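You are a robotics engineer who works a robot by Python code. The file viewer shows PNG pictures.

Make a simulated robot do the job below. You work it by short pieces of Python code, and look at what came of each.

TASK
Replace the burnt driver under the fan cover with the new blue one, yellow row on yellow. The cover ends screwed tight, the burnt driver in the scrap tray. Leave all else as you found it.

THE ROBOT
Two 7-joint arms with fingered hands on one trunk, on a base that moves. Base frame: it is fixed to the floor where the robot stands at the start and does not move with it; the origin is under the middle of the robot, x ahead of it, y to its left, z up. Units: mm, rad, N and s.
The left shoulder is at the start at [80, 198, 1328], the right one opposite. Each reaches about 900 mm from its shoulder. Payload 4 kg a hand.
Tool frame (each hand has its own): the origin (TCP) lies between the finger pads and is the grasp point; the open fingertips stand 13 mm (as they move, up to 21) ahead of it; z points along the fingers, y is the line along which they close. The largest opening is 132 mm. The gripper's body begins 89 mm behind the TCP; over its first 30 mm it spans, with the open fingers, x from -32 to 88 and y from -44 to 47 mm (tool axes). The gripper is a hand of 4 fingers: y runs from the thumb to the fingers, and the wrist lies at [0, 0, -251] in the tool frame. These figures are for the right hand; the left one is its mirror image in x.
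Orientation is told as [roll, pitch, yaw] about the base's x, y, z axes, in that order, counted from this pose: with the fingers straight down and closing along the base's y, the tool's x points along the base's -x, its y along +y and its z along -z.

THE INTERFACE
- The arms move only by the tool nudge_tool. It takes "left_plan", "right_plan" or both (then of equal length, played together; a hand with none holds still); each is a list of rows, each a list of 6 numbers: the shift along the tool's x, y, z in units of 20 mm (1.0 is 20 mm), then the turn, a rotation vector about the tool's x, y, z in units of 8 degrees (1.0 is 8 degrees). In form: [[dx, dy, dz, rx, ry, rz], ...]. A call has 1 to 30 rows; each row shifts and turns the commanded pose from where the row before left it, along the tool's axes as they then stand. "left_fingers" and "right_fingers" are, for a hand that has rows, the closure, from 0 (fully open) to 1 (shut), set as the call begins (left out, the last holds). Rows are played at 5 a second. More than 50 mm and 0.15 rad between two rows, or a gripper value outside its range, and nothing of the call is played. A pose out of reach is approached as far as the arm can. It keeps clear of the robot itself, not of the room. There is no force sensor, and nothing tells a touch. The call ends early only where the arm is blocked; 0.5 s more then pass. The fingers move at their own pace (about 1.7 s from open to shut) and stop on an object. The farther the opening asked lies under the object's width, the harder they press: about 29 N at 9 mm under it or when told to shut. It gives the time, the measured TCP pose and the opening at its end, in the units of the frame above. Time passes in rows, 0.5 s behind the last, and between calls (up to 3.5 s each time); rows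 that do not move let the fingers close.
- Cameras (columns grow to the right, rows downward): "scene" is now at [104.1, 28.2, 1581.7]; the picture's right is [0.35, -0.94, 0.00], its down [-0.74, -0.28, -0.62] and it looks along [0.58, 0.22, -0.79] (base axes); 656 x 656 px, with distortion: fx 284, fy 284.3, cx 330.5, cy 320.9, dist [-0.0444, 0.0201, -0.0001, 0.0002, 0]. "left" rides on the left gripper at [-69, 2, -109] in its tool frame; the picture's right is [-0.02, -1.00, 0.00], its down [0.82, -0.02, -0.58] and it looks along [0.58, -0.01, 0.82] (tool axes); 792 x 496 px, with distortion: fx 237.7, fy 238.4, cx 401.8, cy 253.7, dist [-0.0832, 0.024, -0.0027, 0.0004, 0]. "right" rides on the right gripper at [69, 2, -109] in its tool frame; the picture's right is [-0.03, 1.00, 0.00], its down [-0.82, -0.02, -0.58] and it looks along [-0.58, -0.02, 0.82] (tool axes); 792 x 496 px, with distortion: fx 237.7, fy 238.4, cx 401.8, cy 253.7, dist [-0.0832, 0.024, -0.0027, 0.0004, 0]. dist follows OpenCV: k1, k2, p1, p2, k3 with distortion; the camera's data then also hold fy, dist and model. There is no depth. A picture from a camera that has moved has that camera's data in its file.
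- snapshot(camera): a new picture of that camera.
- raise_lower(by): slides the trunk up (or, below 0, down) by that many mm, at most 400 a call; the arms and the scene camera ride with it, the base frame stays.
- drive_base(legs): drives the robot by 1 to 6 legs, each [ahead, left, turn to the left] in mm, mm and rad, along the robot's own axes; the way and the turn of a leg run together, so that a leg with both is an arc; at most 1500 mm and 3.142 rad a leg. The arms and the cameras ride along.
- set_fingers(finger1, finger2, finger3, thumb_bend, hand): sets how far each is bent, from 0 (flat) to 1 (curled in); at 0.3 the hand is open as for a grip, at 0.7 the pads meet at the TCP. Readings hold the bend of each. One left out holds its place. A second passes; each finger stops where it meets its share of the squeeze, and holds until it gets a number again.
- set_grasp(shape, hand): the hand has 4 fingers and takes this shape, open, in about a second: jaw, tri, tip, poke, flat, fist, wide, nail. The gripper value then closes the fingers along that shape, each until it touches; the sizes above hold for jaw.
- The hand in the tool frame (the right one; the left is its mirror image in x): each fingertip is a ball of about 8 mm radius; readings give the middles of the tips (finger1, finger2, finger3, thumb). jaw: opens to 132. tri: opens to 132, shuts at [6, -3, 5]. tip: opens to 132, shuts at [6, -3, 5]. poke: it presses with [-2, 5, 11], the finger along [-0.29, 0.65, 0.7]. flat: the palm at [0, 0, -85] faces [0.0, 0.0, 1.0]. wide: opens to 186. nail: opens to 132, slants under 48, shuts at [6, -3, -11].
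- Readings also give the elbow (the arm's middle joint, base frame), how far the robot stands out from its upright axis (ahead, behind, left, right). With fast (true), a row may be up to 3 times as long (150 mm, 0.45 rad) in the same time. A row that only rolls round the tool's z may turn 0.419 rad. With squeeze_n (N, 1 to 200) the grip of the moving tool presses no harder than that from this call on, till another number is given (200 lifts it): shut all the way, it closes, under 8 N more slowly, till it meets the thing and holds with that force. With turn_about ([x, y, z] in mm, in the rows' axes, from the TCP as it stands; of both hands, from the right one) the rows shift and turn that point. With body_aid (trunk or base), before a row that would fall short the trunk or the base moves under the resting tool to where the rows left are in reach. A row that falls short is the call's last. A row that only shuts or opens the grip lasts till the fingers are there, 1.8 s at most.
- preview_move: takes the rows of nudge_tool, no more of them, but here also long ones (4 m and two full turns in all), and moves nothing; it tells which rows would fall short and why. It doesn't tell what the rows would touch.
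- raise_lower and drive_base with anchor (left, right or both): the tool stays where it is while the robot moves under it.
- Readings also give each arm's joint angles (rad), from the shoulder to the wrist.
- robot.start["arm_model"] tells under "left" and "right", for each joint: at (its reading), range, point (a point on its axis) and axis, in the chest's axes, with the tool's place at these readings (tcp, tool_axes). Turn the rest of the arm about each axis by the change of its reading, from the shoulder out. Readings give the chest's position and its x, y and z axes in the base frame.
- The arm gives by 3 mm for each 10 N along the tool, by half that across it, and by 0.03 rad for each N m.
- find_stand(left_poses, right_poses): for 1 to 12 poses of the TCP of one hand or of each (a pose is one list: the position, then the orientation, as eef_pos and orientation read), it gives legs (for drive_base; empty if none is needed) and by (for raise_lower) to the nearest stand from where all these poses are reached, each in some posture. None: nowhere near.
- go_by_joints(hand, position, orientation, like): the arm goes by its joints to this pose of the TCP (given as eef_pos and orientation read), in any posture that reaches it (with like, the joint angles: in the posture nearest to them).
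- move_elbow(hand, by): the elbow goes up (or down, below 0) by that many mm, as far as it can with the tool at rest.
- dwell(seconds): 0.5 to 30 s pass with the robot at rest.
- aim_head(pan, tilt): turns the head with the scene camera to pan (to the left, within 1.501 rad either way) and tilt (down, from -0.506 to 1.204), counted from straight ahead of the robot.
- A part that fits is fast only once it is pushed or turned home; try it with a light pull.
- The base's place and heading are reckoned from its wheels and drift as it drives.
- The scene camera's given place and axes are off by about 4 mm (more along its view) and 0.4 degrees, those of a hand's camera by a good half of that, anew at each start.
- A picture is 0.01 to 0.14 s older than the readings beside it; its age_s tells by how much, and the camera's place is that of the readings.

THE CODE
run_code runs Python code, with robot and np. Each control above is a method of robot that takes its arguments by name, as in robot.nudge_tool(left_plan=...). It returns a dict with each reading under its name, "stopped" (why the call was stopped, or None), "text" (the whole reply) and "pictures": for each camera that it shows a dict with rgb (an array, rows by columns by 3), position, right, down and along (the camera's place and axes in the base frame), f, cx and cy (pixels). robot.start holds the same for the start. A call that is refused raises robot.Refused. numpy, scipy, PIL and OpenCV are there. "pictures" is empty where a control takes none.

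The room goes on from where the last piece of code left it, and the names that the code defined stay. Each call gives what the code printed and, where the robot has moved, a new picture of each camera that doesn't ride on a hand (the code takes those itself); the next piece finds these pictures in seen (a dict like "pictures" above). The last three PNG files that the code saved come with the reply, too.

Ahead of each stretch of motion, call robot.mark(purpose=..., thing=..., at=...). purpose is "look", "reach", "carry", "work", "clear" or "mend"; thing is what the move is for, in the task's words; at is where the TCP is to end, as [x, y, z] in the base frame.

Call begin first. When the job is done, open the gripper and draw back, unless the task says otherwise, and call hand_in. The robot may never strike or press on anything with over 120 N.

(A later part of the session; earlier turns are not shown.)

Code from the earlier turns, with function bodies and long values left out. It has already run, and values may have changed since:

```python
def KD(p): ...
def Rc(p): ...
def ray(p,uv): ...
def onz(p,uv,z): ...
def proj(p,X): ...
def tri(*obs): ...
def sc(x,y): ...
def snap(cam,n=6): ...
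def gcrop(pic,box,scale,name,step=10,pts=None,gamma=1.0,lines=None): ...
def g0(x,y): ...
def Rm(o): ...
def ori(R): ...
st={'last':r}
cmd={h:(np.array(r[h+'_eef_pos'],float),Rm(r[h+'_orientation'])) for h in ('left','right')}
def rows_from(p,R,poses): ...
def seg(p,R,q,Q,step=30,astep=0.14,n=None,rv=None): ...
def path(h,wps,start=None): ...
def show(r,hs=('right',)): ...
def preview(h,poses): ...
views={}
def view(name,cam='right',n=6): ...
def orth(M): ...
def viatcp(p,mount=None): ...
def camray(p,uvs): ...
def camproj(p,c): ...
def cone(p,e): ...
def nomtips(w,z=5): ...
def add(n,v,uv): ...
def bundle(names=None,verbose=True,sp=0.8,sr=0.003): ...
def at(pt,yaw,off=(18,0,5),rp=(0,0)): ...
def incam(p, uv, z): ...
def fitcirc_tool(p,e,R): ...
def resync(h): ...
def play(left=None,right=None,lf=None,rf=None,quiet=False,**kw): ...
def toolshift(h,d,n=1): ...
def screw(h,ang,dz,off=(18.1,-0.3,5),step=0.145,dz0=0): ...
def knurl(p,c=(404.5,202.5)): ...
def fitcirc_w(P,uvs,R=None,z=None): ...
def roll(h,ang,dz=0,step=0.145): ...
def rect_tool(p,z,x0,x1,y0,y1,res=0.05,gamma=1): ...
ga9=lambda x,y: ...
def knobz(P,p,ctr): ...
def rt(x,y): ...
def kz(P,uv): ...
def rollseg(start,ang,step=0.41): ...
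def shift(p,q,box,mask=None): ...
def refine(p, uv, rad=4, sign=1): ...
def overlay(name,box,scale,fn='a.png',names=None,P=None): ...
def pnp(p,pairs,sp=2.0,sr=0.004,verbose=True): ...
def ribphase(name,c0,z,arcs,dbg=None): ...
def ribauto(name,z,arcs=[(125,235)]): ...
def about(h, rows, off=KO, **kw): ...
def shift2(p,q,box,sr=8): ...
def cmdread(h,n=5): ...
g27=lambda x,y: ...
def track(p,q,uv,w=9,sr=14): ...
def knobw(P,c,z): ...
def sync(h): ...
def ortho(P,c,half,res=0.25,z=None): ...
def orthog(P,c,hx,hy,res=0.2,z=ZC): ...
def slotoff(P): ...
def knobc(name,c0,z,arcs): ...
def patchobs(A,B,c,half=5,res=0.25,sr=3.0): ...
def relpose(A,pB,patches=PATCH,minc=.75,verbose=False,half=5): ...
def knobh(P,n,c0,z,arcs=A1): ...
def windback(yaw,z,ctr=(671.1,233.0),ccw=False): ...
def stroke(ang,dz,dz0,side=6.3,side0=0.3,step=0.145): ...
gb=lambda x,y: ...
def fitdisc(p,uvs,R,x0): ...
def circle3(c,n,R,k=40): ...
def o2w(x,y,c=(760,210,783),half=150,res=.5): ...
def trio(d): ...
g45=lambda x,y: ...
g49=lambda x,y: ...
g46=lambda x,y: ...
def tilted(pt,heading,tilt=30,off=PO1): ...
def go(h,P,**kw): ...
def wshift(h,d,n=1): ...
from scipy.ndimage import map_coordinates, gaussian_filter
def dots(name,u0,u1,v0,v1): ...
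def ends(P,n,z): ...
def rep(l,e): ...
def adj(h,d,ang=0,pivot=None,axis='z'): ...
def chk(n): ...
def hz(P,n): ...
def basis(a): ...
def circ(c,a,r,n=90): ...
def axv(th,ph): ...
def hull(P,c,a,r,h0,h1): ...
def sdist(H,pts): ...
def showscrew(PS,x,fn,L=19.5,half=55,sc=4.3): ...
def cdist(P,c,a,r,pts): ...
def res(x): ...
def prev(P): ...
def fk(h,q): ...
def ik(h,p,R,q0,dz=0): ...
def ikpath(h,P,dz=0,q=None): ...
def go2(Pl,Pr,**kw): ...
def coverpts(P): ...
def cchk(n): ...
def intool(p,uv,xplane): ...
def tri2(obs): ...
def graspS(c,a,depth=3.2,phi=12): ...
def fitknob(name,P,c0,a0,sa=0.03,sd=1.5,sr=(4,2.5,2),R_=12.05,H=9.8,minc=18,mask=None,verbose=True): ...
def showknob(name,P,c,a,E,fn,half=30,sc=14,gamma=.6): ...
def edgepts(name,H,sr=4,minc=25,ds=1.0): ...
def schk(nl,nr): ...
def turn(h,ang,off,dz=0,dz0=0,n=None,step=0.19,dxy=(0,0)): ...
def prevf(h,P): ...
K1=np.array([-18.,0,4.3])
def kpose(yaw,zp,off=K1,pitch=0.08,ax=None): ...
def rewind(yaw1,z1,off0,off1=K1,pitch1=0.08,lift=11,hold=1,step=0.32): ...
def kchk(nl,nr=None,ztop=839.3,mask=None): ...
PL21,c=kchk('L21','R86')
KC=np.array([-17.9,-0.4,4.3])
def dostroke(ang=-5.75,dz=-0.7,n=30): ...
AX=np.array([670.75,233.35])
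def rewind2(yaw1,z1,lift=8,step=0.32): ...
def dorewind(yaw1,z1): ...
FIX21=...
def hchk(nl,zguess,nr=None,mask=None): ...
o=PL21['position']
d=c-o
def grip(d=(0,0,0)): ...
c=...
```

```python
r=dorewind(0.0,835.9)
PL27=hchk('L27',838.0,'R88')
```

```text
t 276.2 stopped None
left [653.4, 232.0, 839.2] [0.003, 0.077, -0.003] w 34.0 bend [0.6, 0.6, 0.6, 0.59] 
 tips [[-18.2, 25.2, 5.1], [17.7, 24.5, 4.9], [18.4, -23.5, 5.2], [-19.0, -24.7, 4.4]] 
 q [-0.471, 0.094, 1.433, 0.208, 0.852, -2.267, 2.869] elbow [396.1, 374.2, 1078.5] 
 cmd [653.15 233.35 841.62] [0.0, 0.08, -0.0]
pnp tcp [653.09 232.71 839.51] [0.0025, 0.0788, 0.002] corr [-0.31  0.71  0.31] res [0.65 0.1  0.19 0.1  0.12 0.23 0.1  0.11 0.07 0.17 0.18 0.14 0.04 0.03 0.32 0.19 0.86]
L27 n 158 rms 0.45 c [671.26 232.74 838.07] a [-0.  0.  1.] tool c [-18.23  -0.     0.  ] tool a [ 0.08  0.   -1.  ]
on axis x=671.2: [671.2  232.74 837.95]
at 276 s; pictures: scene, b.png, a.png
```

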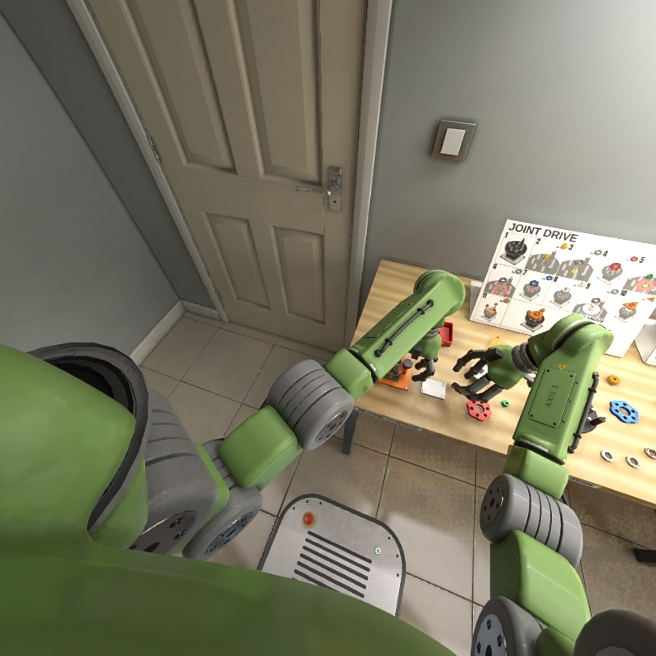

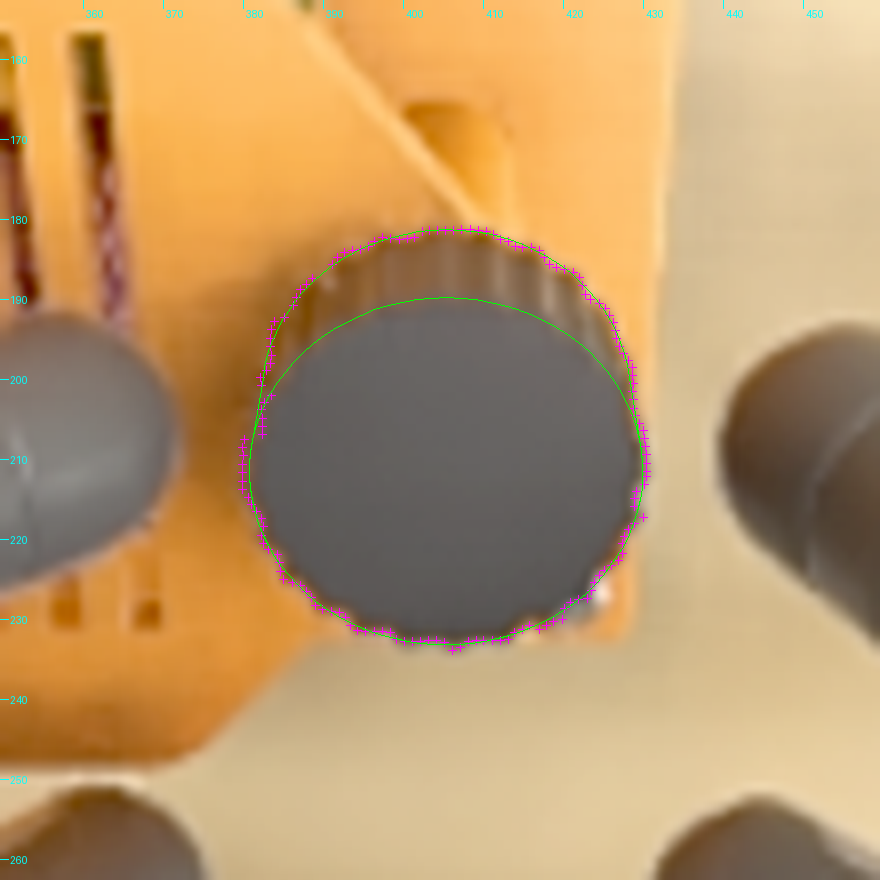

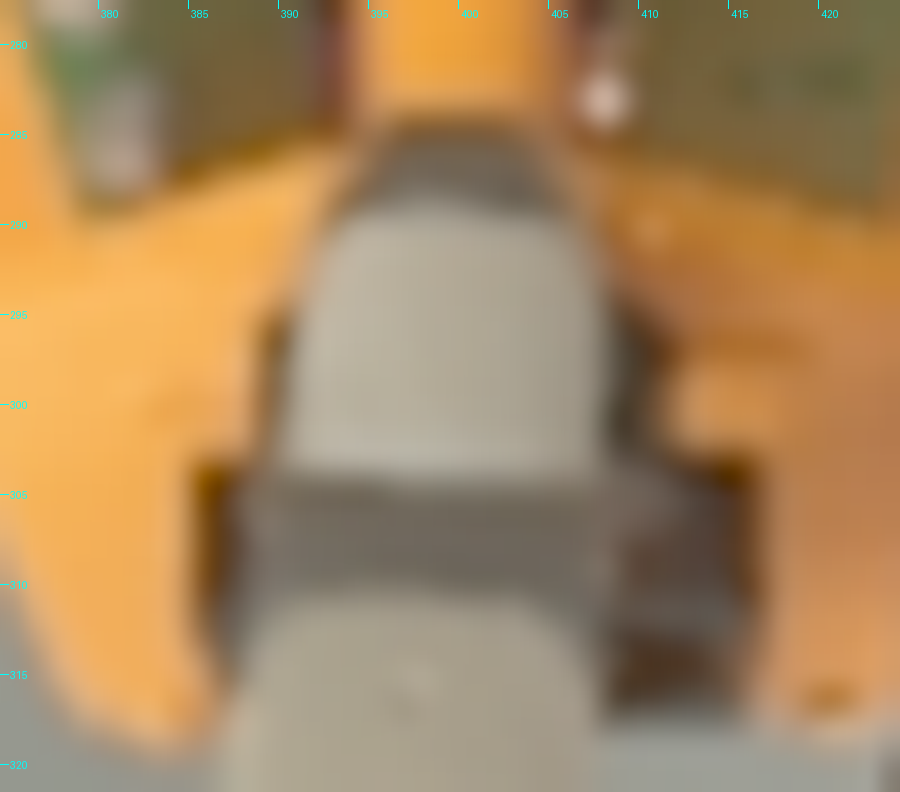

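```python
def ribs(nl,ztool=0.0,arc=(-62,62)):
    p=views[nl]; q=dict(p); q['tcp']=np.zeros(3); q['R']=np.eye(3); P=viatcp(q)   # tool frame
    a0=np.array([0.08,0,-1.]); a0/=np.linalg.norm(a0)
    c,a,E=fitknob(nl,P,np.array([-18,-0.2,ztool]),a0,minc=5,sd=0.1,sa=.002,mask=lambda u,v:abs(u-405.5)<19,verbose=False)
    ex=np.array([1,0,0.08]); ex/=np.linalg.norm(ex); ey=np.array([0,1.,0])
    g=p['rgb'].astype(float); g=g[...,0]*.6+g[...,1]*.4
    th=np.radians(np.arange(arc[0],arc[1],.5)); rr=np.arange(10.8,13.4,.1)
    def samp(th,r,h):
        X=c-a*h+r*(np.outer(np.cos(th),ex)+np.outer(np.sin(th),ey)); U=proj(P,X); return map_coordinates(g,[U[:,1],U[:,0]],order=3)
    S=np.array([samp(th,r,0) for r in rr]); lo=S[:3].mean(0); hi=S[-3:].mean(0)
    from scipy.ndimage import gaussian_filter1d as gf
    lo=gf(lo,20); hi=gf(hi,20); f=((hi-S)/(np.maximum(hi-lo,8))).sum(0)*.1; f=f-gf(f,24); w=np.hanning(len(th))*np.clip((hi-lo)/60,0,1)
    z=np.sum(f*w*np.exp(24j*th))/w.sum()
    ph=np.degrees(np.angle(z))/24
    yaw=np.degrees(ori(p['R'])[2])
    print(nl,'tool c',np.round(c,2),'rib in hand %.1f deg (amp %.3f)'%(ph%15,abs(z)),'yaw %.1f'%yaw,'rib in world %.1f'%((yaw-ph)%15))
    return ph
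for n in ['L21','L22','L23','L24','L25','L26','L27']: ribs(n)
print(st['last']['chest position'],st['last']['trunk travel left (down, up)'])
```

```text
L21 tool c [-18.21  -0.45   0.08] rib in hand 14.2 deg (amp 0.123) yaw 0.3 rib in world 1.1
L22 tool c [-18.13  -0.51   0.1 ] rib in hand 13.5 deg (amp 0.117) yaw 0.2 rib in world 1.6
L23 tool c [-16.87   0.17  -0.56] rib in hand 12.9 deg (amp 0.131) yaw 30.5 rib in world 2.6
L24 tool c [-18.04  -0.18   0.13] rib in hand 13.0 deg (amp 0.112) yaw -0.1 rib in world 1.9
L25 tool c [-17.47   0.14  -0.23] rib in hand 13.0 deg (amp 0.099) yaw -0.2 rib in world 1.9
L26 tool c [-18.16   0.14   0.02] rib in hand 9.3 deg (amp 0.095) yaw 30.1 rib in world 5.9
L27 tool c [-18.19   0.03   0.08] rib in hand 10.1 deg (amp 0.152) yaw -0.2 rib in world 4.8
[154.2, 259.7, 1215.1] [-633.0, 207.0]
at 276 s; pictures: none, as the robot has not moved
```

```python
if grip((0,0,0.5)):
    view('L28','left',n=12); ribs('L28')
    r=dostroke(-3.0,-0.35,n=17)
    p=view('L29','left',n=12); ribs('L29'); gcrop(p,(350,160,460,280),8,'b.png',step=10,gamma=.6)
    gcrop(p,(100,20,700,340),1.6,'c.png',step=40,gamma=0.8)
```

```text
tips [[-17.9, 18.9, 5.0], [18.3, 5.6, 3.8], [18.3, -4.4, 4.2], [-18.5, -15.8, 5.1]]
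L28 tool c [-18.92   1.01   0.35] rib in hand 9.5 deg (amp 0.133) yaw -0.2 rib in world 5.2
t 281.8 stopped None
left [687.8, 236.5, 839.2] [-0.004, 0.083, -3.009] w 11.4 bend [0.64, 0.72, 0.72, 0.65] 
 tips [[-18.5, 18.0, 4.3], [18.3, 5.6, 3.8], [18.2, -3.9, 4.5], [-17.6, -16.0, 4.5]] 
 q [-0.475, 0.147, 0.984, 0.838, 0.883, -2.438, -0.042] elbow [401.9, 367.6, 1005.2] 
 cmd [688.03 235.02 841.77] [0.0, 0.08, -3.0]
L29 tool c [-18.55   0.95   0.27] rib in hand 12.9 deg (amp 0.108) yaw -172.4 rib in world 9.7
at 282 s; pictures: scene, b.png, c.png
```

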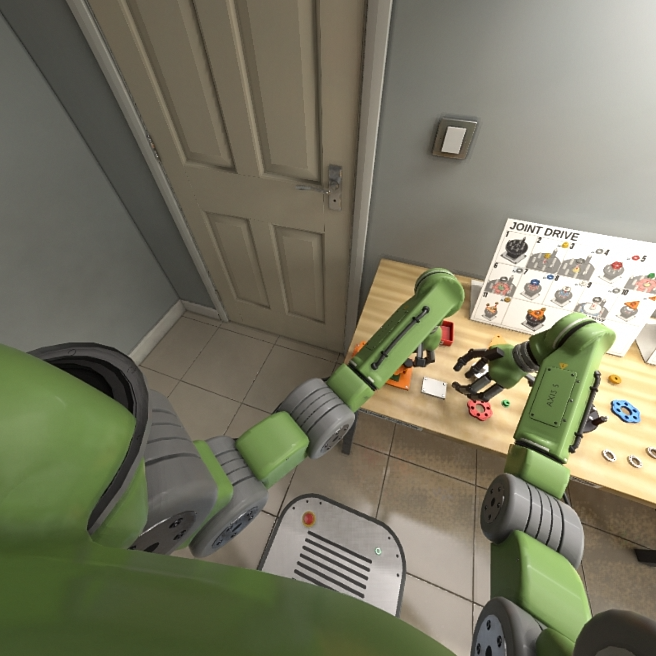

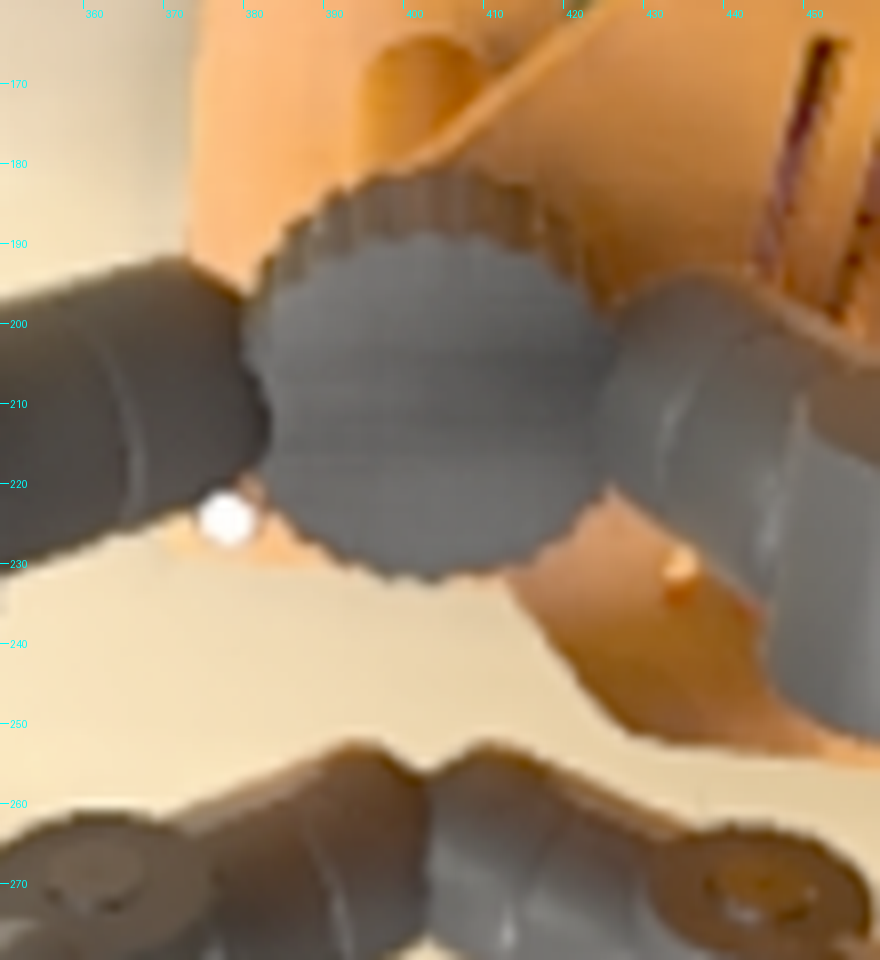

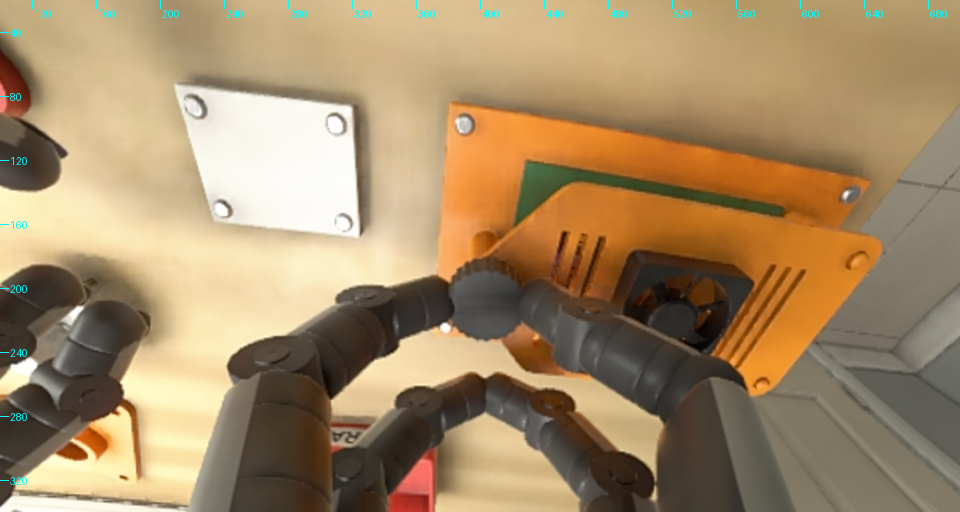

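```python
def step(nl,ang,n=None):
    r=dostroke(ang,ang*0.7/6.28,n=n or int(np.ceil(abs(ang)/0.19)))
    p=view(nl,'left',n=12); ribs(nl); gcrop(p,(350,160,460,280),8,'b.png',step=10,gamma=.6)
step('L30',-0.393,n=3)
```

```text
t 282.9 stopped None
left [687.5, 228.9, 840.0] [-0.005, 0.079, 2.88] w 11.4 bend [0.64, 0.72, 0.72, 0.65] 
 tips [[-18.5, 18.0, 4.3], [18.3, 5.6, 3.8], [18.2, -3.9, 4.5], [-17.6, -16.0, 4.5]] 
 q [-0.473, 0.162, 0.934, 0.892, 0.925, -2.456, -0.412] elbow [404.2, 367.6, 1001.3] 
 cmd [687.5  228.21 841.73] [0.0, 0.08, 2.89]
L30 tool c [-18.35   0.9    0.15] rib in hand 11.8 deg (amp 0.089) yaw 165.0 rib in world 3.2
at 283 s; pictures: scene, b.png
```

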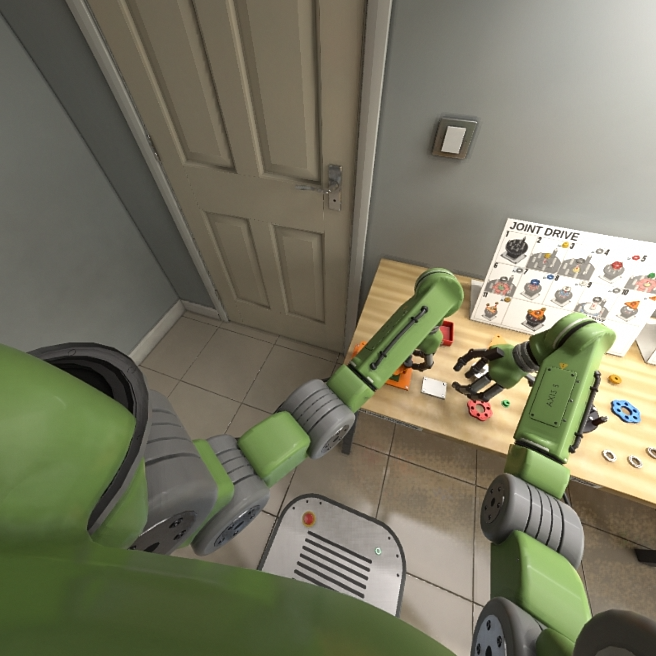

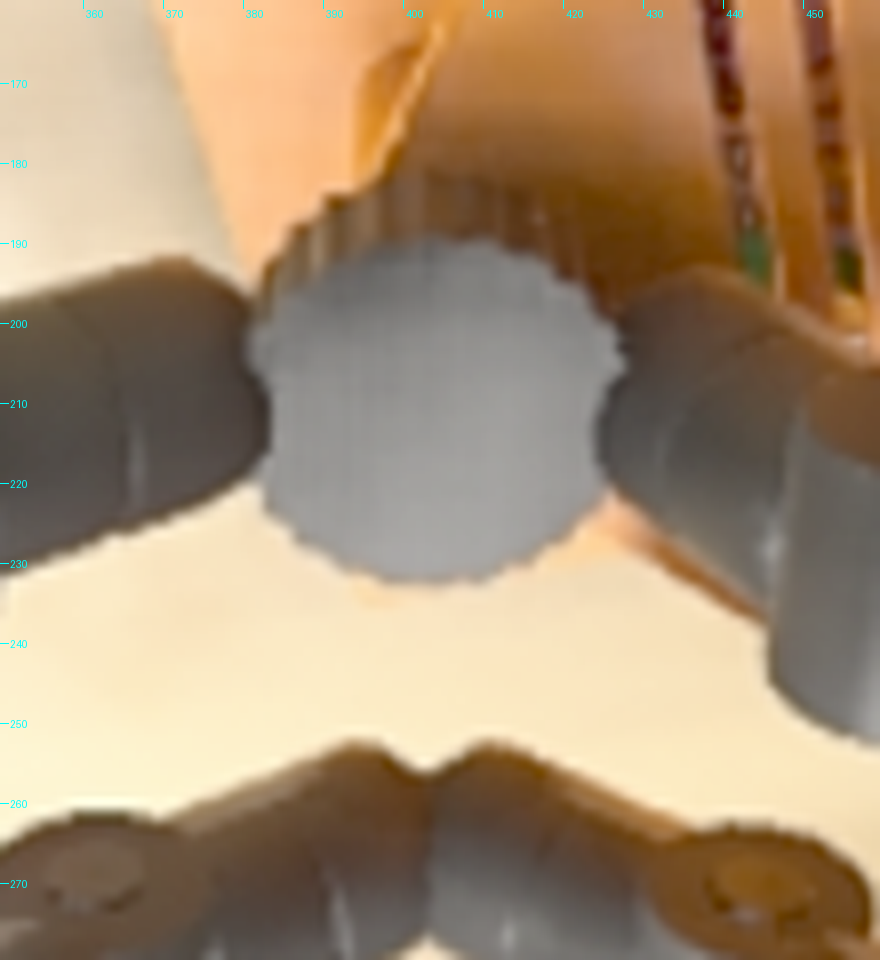

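```python
step('L31',-0.916)
```

```text
t 284.4 stopped None
left [678.2, 216.5, 840.2] [-0.007, 0.079, 1.96] w 11.5 bend [0.64, 0.72, 0.72, 0.65] 
 tips [[-18.5, 18.0, 4.3], [18.3, 5.6, 3.8], [18.2, -3.9, 4.5], [-17.6, -16.0, 4.5]] 
 q [-0.469, 0.201, 0.833, 0.986, 1.068, -2.546, -1.237] elbow [405.6, 368.9, 992.2] 
 cmd [677.15 216.7  841.63] [0.0, 0.08, 1.974]
L31 tool c [-18.29   0.91   0.15] rib in hand 11.7 deg (amp 0.094) yaw 112.3 rib in world 10.6
at 284 s; pictures: scene, b.png
```

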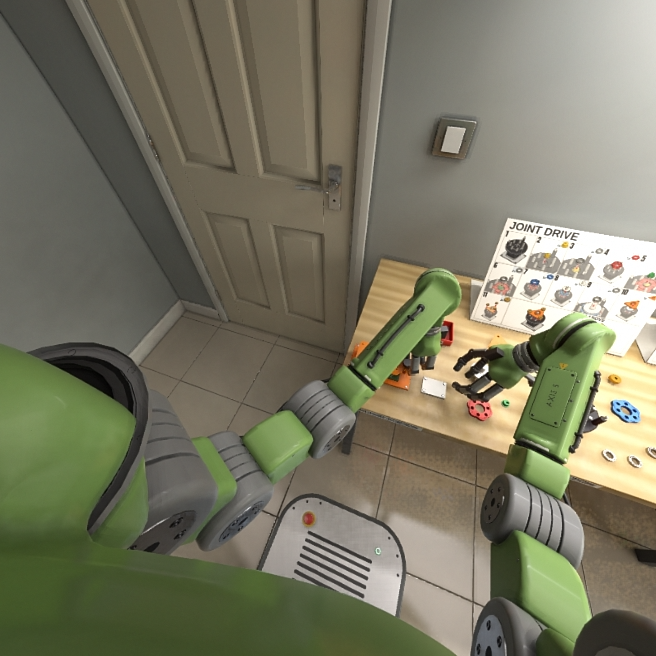

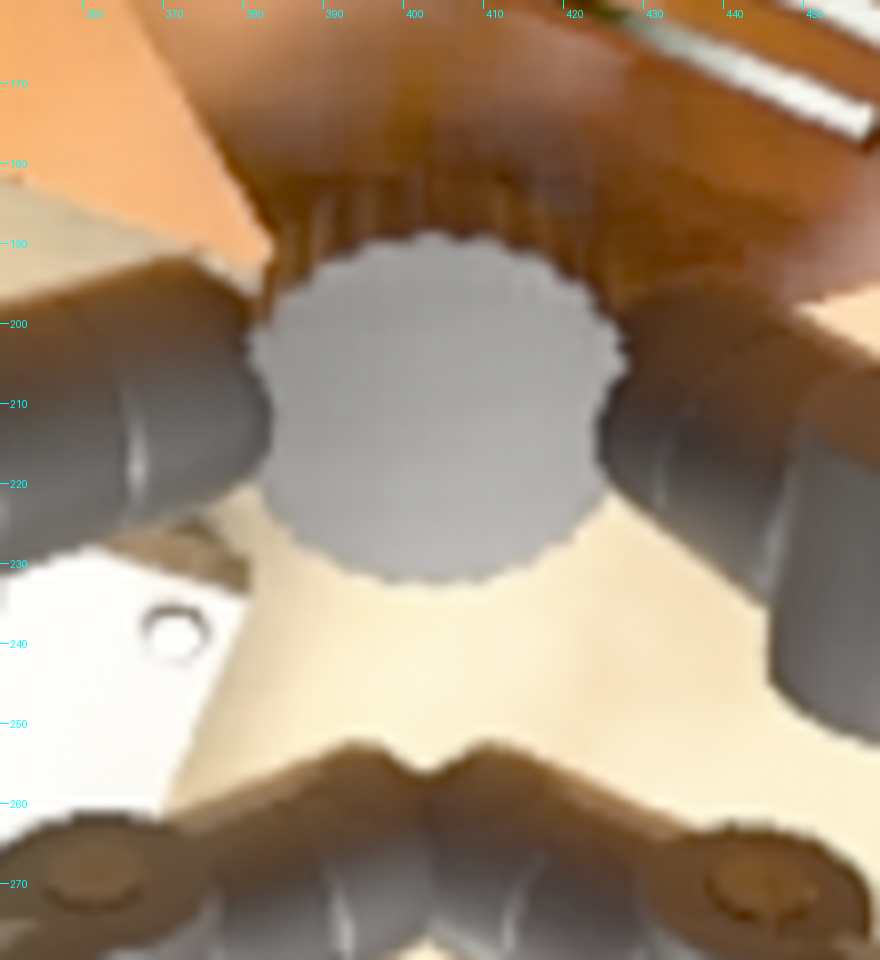

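```python
step('L32',-1.44)
```

```text
t 286.5 stopped None
left [655.3, 222.2, 840.6] [-0.006, 0.079, 0.52] w 11.5 bend [0.65, 0.72, 0.72, 0.65] 
 tips [[-18.5, 18.0, 4.3], [18.3, 5.6, 3.8], [18.2, -3.9, 4.5], [-19.0, -16.1, 4.7]] 
 q [-0.464, 0.19, 0.846, 0.929, 1.199, -2.667, -2.573] elbow [405.3, 367.7, 1006.4] 
 cmd [655.39 224.38 841.47] [-0.0, 0.08, 0.534]
L32 tool c [-18.72   0.75   0.3 ] rib in hand 11.1 deg (amp 0.140) yaw 29.8 rib in world 3.7
at 287 s; pictures: scene, b.png
```

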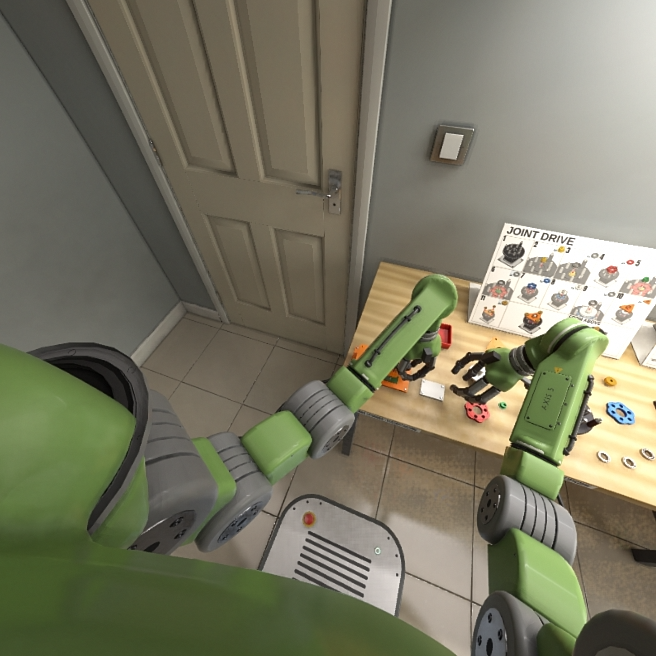

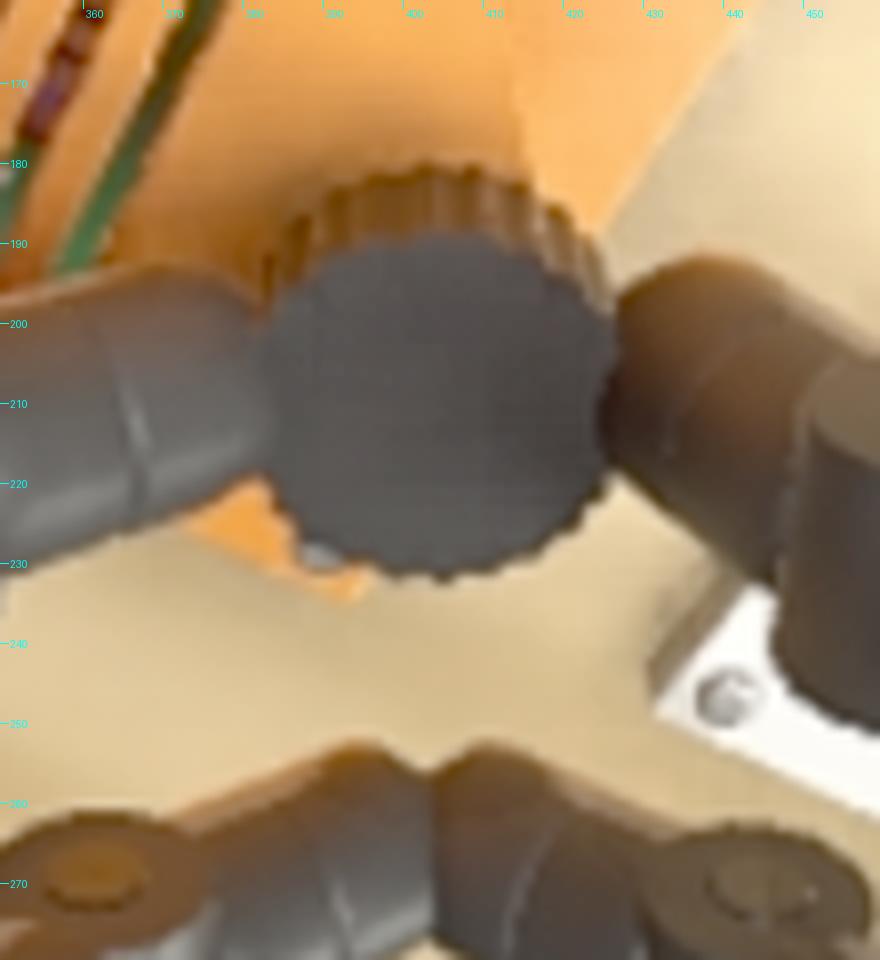

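```python
step('L33',-0.393,n=3)
```

```text
t 287.6 stopped None
left [653.0, 229.9, 839.9] [0.0, 0.078, 0.13] w 11.6 bend [0.65, 0.72, 0.72, 0.65] 
 tips [[-18.5, 18.0, 4.3], [18.3, 5.6, 3.8], [18.2, -3.9, 4.5], [-19.0, -16.1, 4.7]] 
 q [-0.468, 0.204, 0.815, 0.956, 1.265, -2.773, -2.876] elbow [408.1, 366.6, 1005.9] 
 cmd [653.27 230.88 841.42] [0.0, 0.08, 0.141]
L33 tool c [-18.67   0.58   0.32] rib in hand 11.7 deg (amp 0.089) yaw 7.4 rib in world 10.7
at 288 s; pictures: scene, b.png
```

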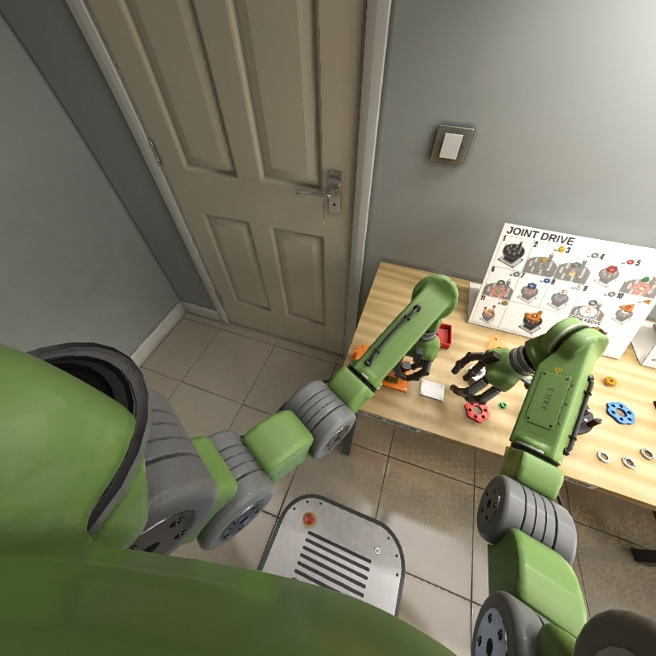

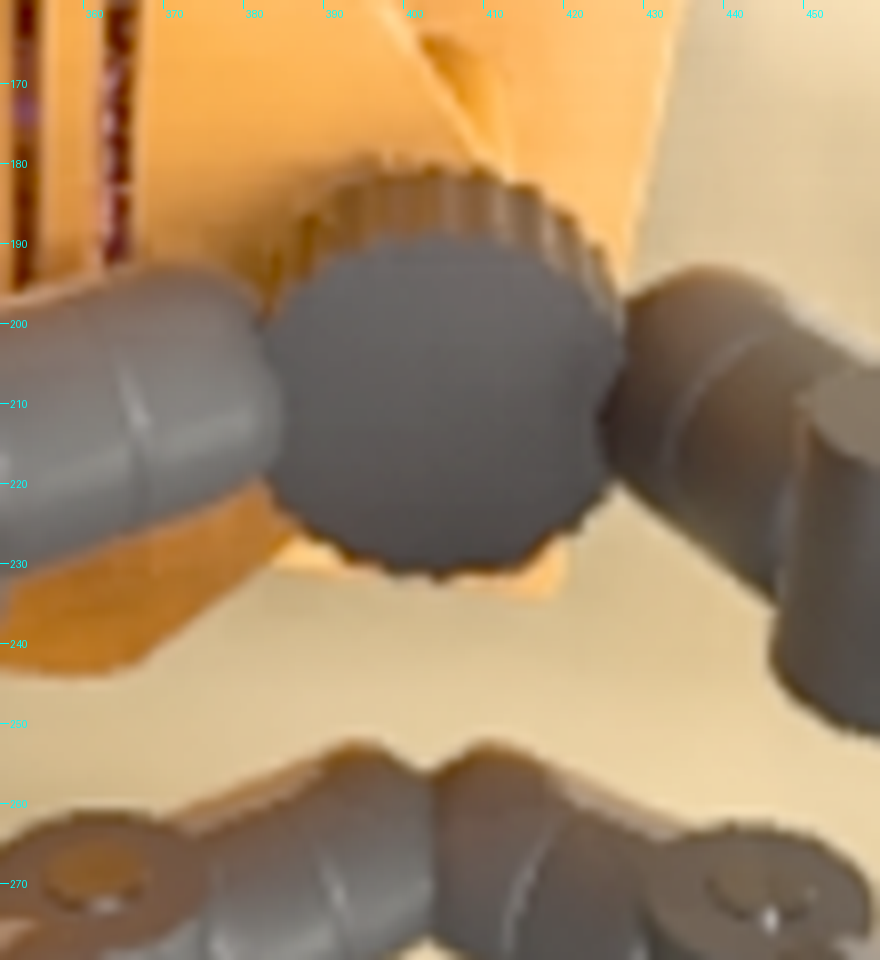

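```python
r=dorewind(0.0,835.6)
PL34=hchk('L34',837.2,'R89'); ribs('L34')
```

```text
t 293.1 stopped None
left [652.1, 235.8, 841.5] [0.002, 0.077, -0.001] w 32.8 bend [0.6, 0.6, 0.6, 0.6] 
 tips [[-18.0, 25.6, 5.3], [17.6, 24.1, 5.2], [18.1, -24.4, 4.6], [-17.5, -24.9, 5.1]] 
 q [-0.464, 0.084, 1.445, 0.206, 0.848, -2.262, 2.861] elbow [393.6, 375.3, 1077.2] 
 cmd [653.15 233.35 841.32] [0.0, 0.08, -0.0]
pnp tcp [653.27 235.63 840.86] [0.0042, 0.0783, 0.001] corr [ 1.17 -0.17 -0.64] res [0.76 0.01 0.26 0.1  0.11 0.17 0.11 0.07 0.13 0.04 0.26 0.14 0.24 0.14 0.32 0.02]
L34 n 151 rms 0.41 c [671.31 232.59 837.33] a [ 0. -0.  1.] tool c [-18.26  -3.06   2.09] tool a [ 0.08  0.   -1.  ]
on axis x=671.2: [671.2  232.59 837.13]
L34 tool c [-18.96  -3.15   0.48] rib in hand 6.1 deg (amp 0.121) yaw -0.1 rib in world 8.8
at 293 s; pictures: scene, b.png, a.png
```

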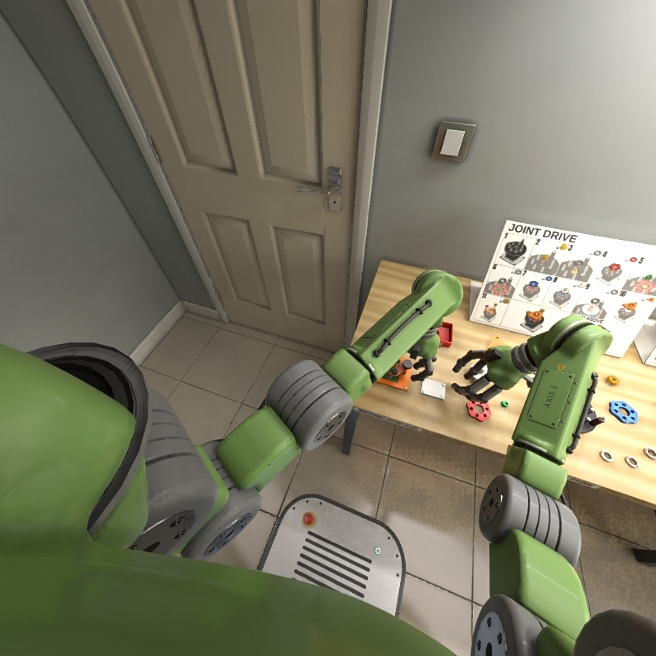

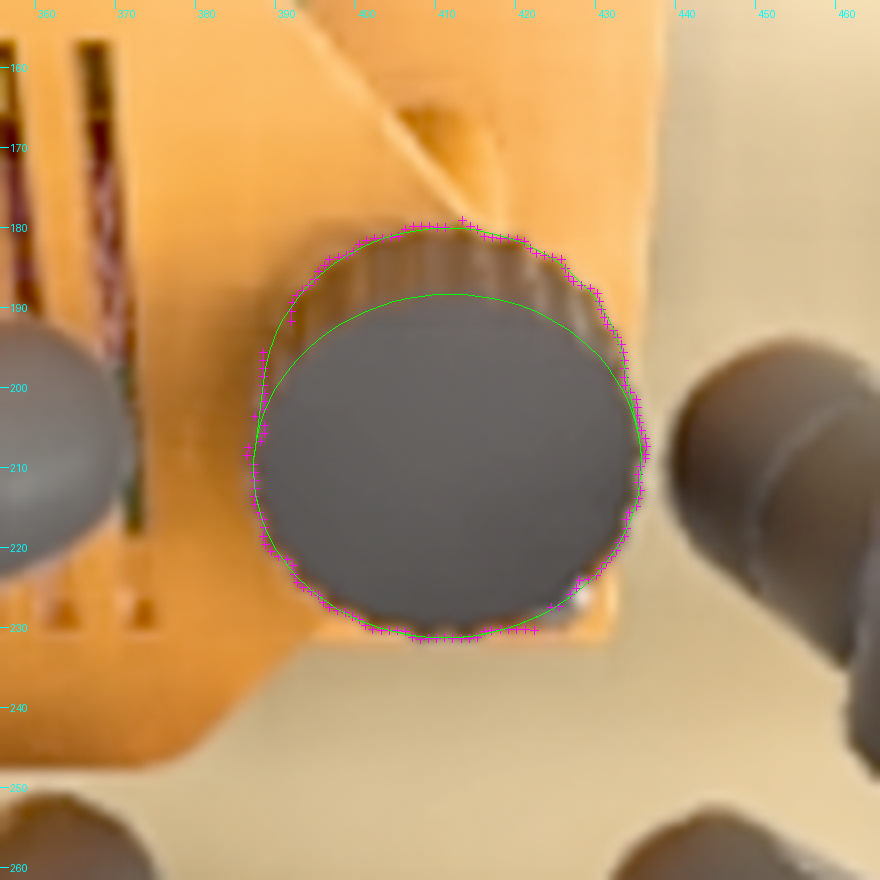

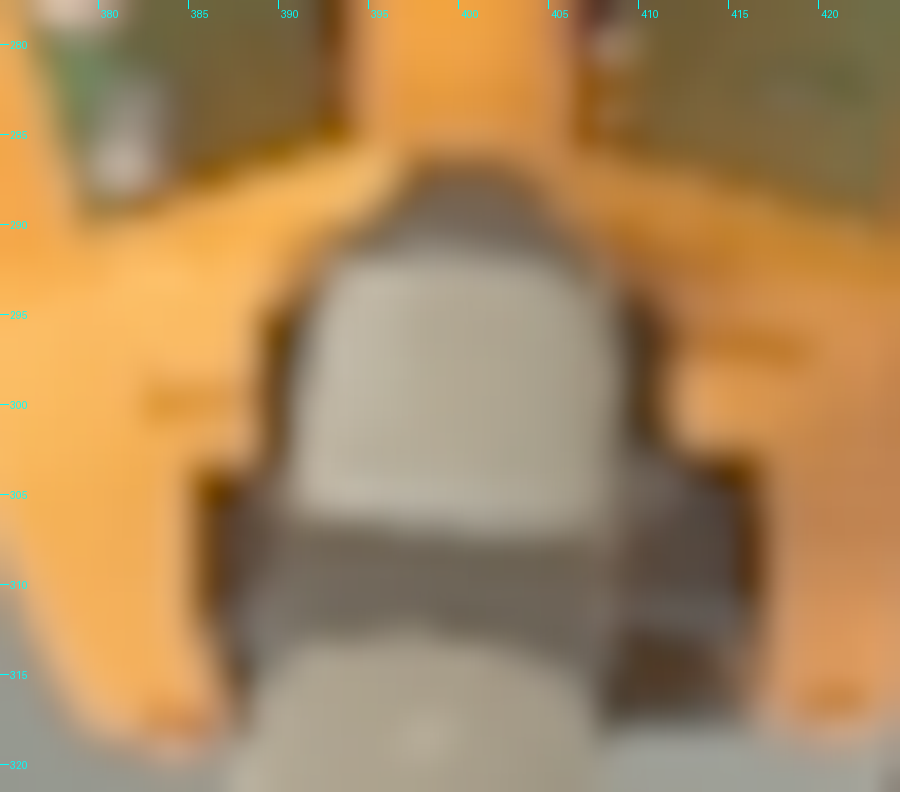

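```python
PL35=hchk('L35',837.2); ribs('L35'); print(cmd['left'][0],cmdread('left'))
```

```text
pnp tcp [653.27 235.63 840.85] [0.0042, 0.0784, 0.001] corr [ 1.17 -0.17 -0.65] res [0.77 0.01 0.28 0.1  0.1  0.17 0.1  0.07 0.13 0.04 0.25 0.14 0.24 0.15 0.34 0.02]
L35 n 151 rms 0.41 c [671.32 232.59 837.33] a [ 0. -0.  1.] tool c [-18.26  -3.06   2.09] tool a [ 0.08  0.   -1.  ]
on axis x=671.2: [671.2  232.58 837.12]
L35 tool c [-18.95  -3.15   0.48] rib in hand 6.1 deg (amp 0.120) yaw -0.1 rib in world 8.8
[653.15 233.35 841.32] [653.15 233.8  840.33]
at 293 s; pictures: scene, b.png
```

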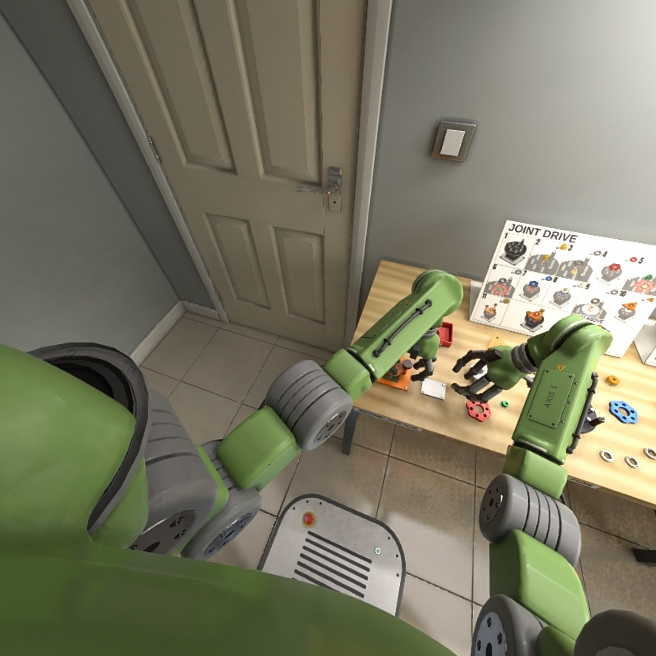

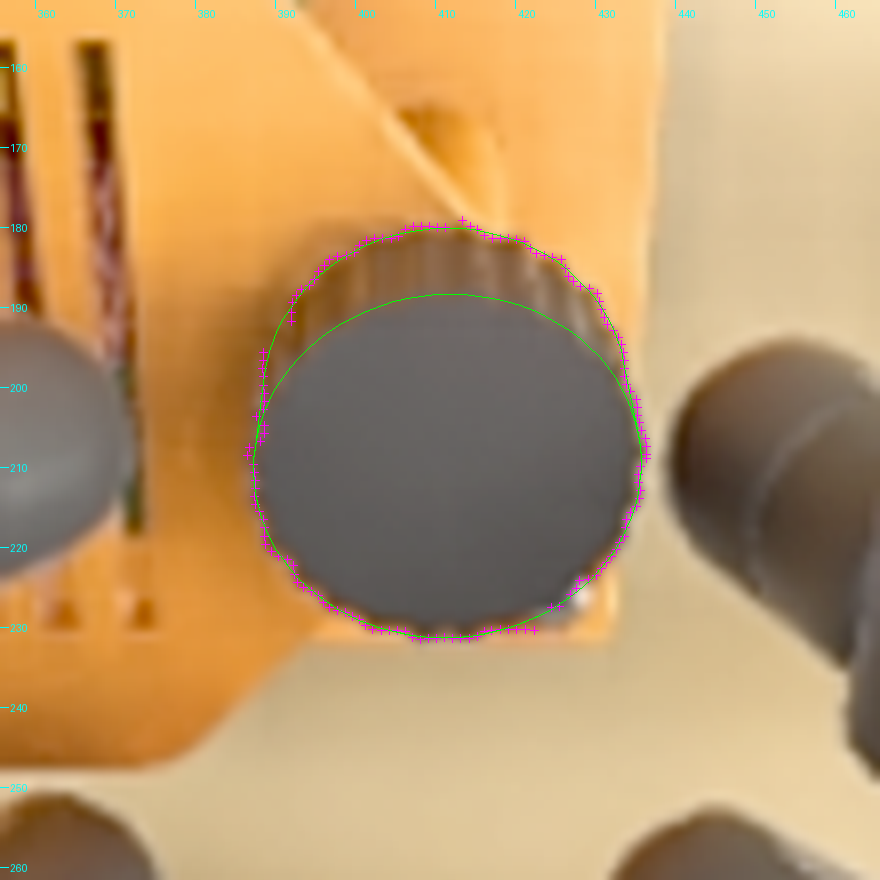

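```python
pl,Rl=cmd['left']
r=go('left',[(pl+np.array([0.1,-1.9,-0.9]),Rl)])
PL36=hchk('L36',837.2)
```

```text
t 293.5 stopped None
left [653.4, 232.6, 839.4] [0.002, 0.077, -0.003] w 32.8 bend [0.6, 0.6, 0.6, 0.6] 
 tips [[-18.0, 25.6, 5.3], [17.6, 24.1, 5.2], [18.1, -24.4, 4.6], [-17.5, -24.9, 5.1]] 
 q [-0.468, 0.091, 1.436, 0.206, 0.845, -2.257, 2.857] elbow [395.8, 375.0, 1079.1] 
 cmd [653.25 231.45 840.42] [0.0, 0.08, -0.0]
pnp tcp [653.58 233.54 839.82] [0.0011, 0.0781, -0.0001] corr [0.18 0.94 0.42] res [0.22 0.14 0.22 0.06 0.06 0.21 0.38 0.14 0.1  0.16 0.02 0.12 0.09 0.17 0.3  0.56 0.26]
L36 n 155 rms 0.4 c [671.36 232.74 837.31] a [-0. -0.  1.] tool c [-17.92  -0.8    1.12] tool a [ 0.08  0.   -1.  ]
on axis x=671.2: [671.2  232.73 837.03]
at 294 s; pictures: scene, b.png
```

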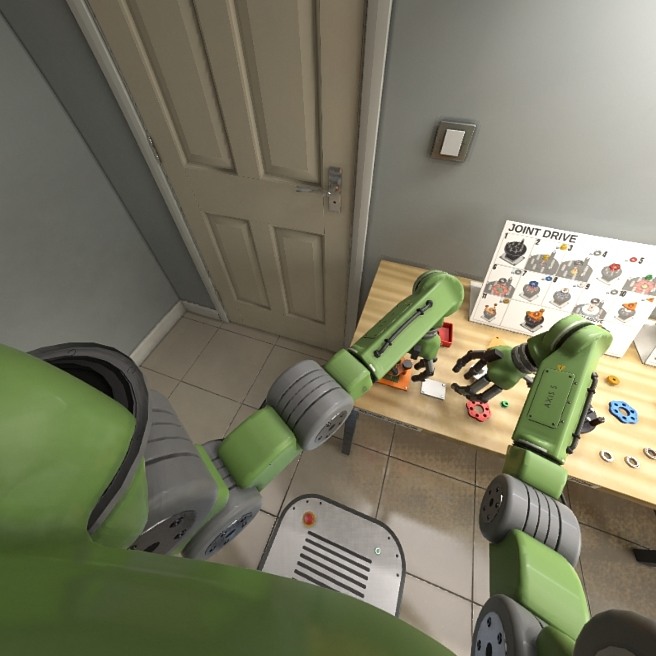

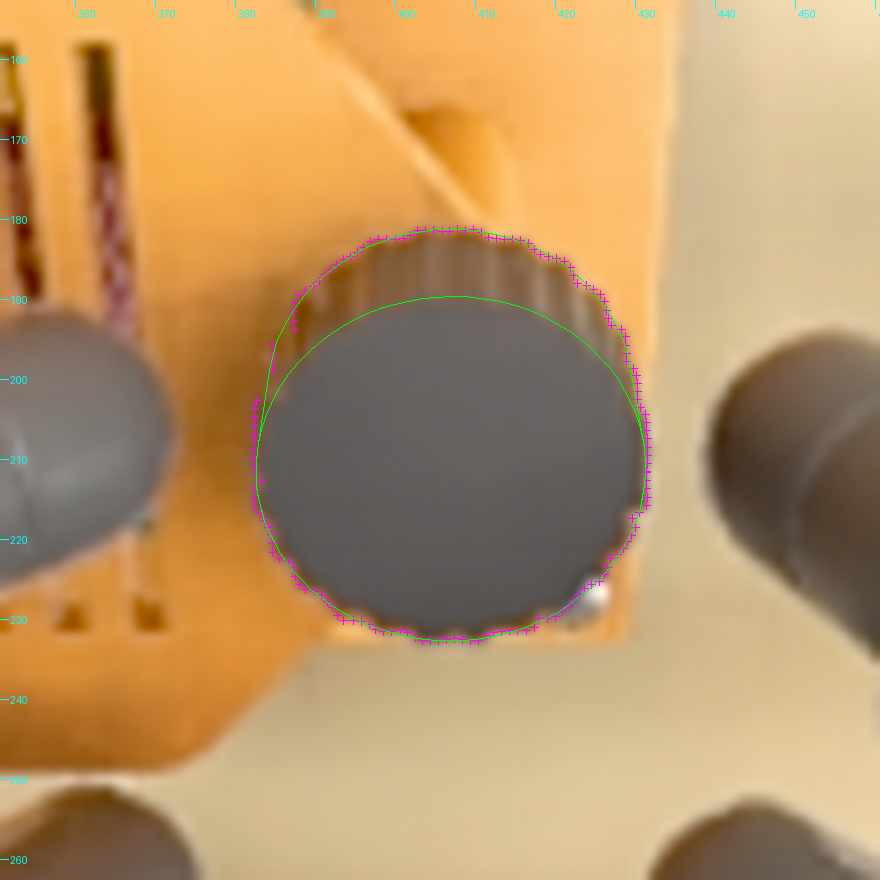

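```python
def dostroke(ang=-5.75,dz=-0.7,n=30,dxy=(0,0)):
    P=turn('left',ang,KC,dz=dz,n=n,dxy=dxy); t=prevf('left',P)
    if not t.startswith('every row'): print('NOT PLAYED',t); return None
    robot.mark(purpose="work",thing="cover screw",at=[float(v) for v in P[-1][0]])
    return play(left=P,fast=True)
def step(nl,ang,n=None,dxy=(0,0)):
    r=dostroke(ang,ang*0.8/6.28,n=n or int(np.ceil(abs(ang)/0.19)),dxy=dxy)
    p=view(nl,'left',n=12); ribs(nl); gcrop(p,(350,160,460,280),8,'b.png',step=10,gamma=.6)
if grip():
    view('L37','left',n=12); ribs('L37')
    step('L38',-1.70,dxy=(0,1.2))
```

```text
tips [[-18.2, 17.9, 6.1], [17.8, 6.3, 5.6], [17.6, -7.3, 5.6], [-17.5, -20.1, 4.8]]
L37 tool c [-18.52  -0.62   0.48] rib in hand 4.9 deg (amp 0.128) yaw -0.3 rib in world 9.8
t 297.3 stopped None
left [673.3, 250.2, 839.0] [0.003, 0.08, -1.704] w 14.4 bend [0.65, 0.72, 0.72, 0.63] 
 tips [[-17.6, 16.4, 4.6], [18.3, 4.1, 3.8], [18.6, -4.8, 4.0], [-19.5, -17.1, 4.0]] 
 q [-0.473, 0.101, 1.204, 0.559, 0.84, -2.414, 1.239] elbow [400.7, 370.2, 1039.2] 
 cmd [673.4  249.55 840.21] [0.0, 0.08, -1.7]
L38 tool c [-18.3   -0.57   0.1 ] rib in hand 14.6 deg (amp 0.084) yaw -97.6 rib in world 7.8
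at 297 s; pictures: scene, b.png
```

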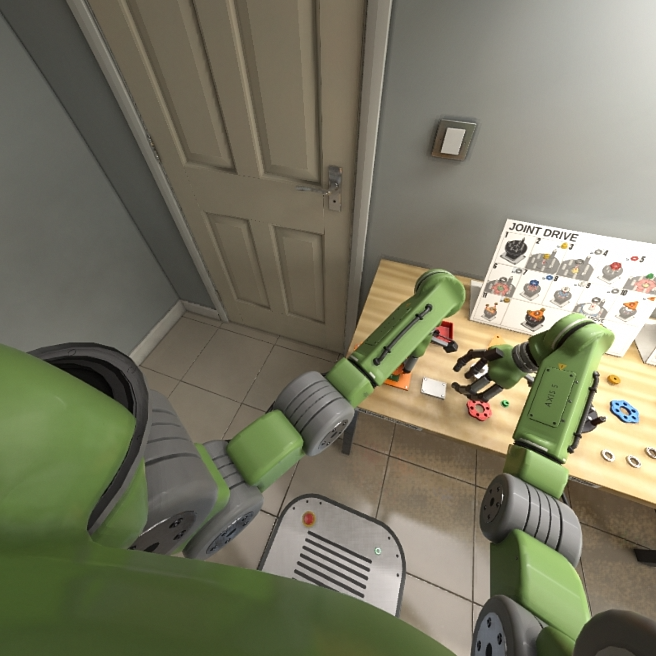

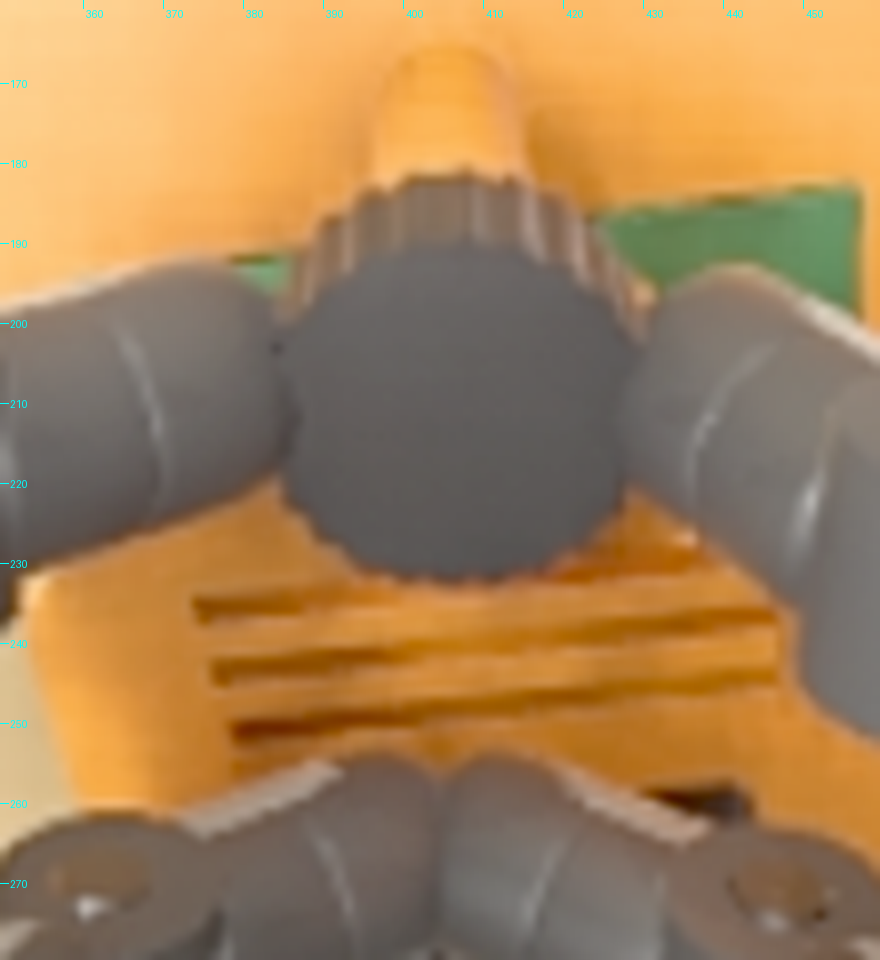

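```python
step('L39',-0.393,n=3)
```

```text
t 298.3 stopped None
left [681.0, 247.6, 839.4] [-0.001, 0.082, -2.099] w 14.5 bend [0.66, 0.72, 0.72, 0.63] 
 tips [[-17.6, 15.7, 4.0], [18.3, 4.1, 3.8], [18.6, -4.8, 4.0], [-18.9, -17.7, 3.6]] 
 q [-0.475, 0.117, 1.131, 0.642, 0.831, -2.412, 0.841] elbow [399.5, 369.7, 1027.4] 
 cmd [679.83 247.22 840.16] [0.0, 0.08, -2.093]
L39 tool c [-18.37  -0.86   0.16] rib in hand 14.3 deg (amp 0.105) yaw -120.3 rib in world 0.4
at 298 s; pictures: scene, b.png
```

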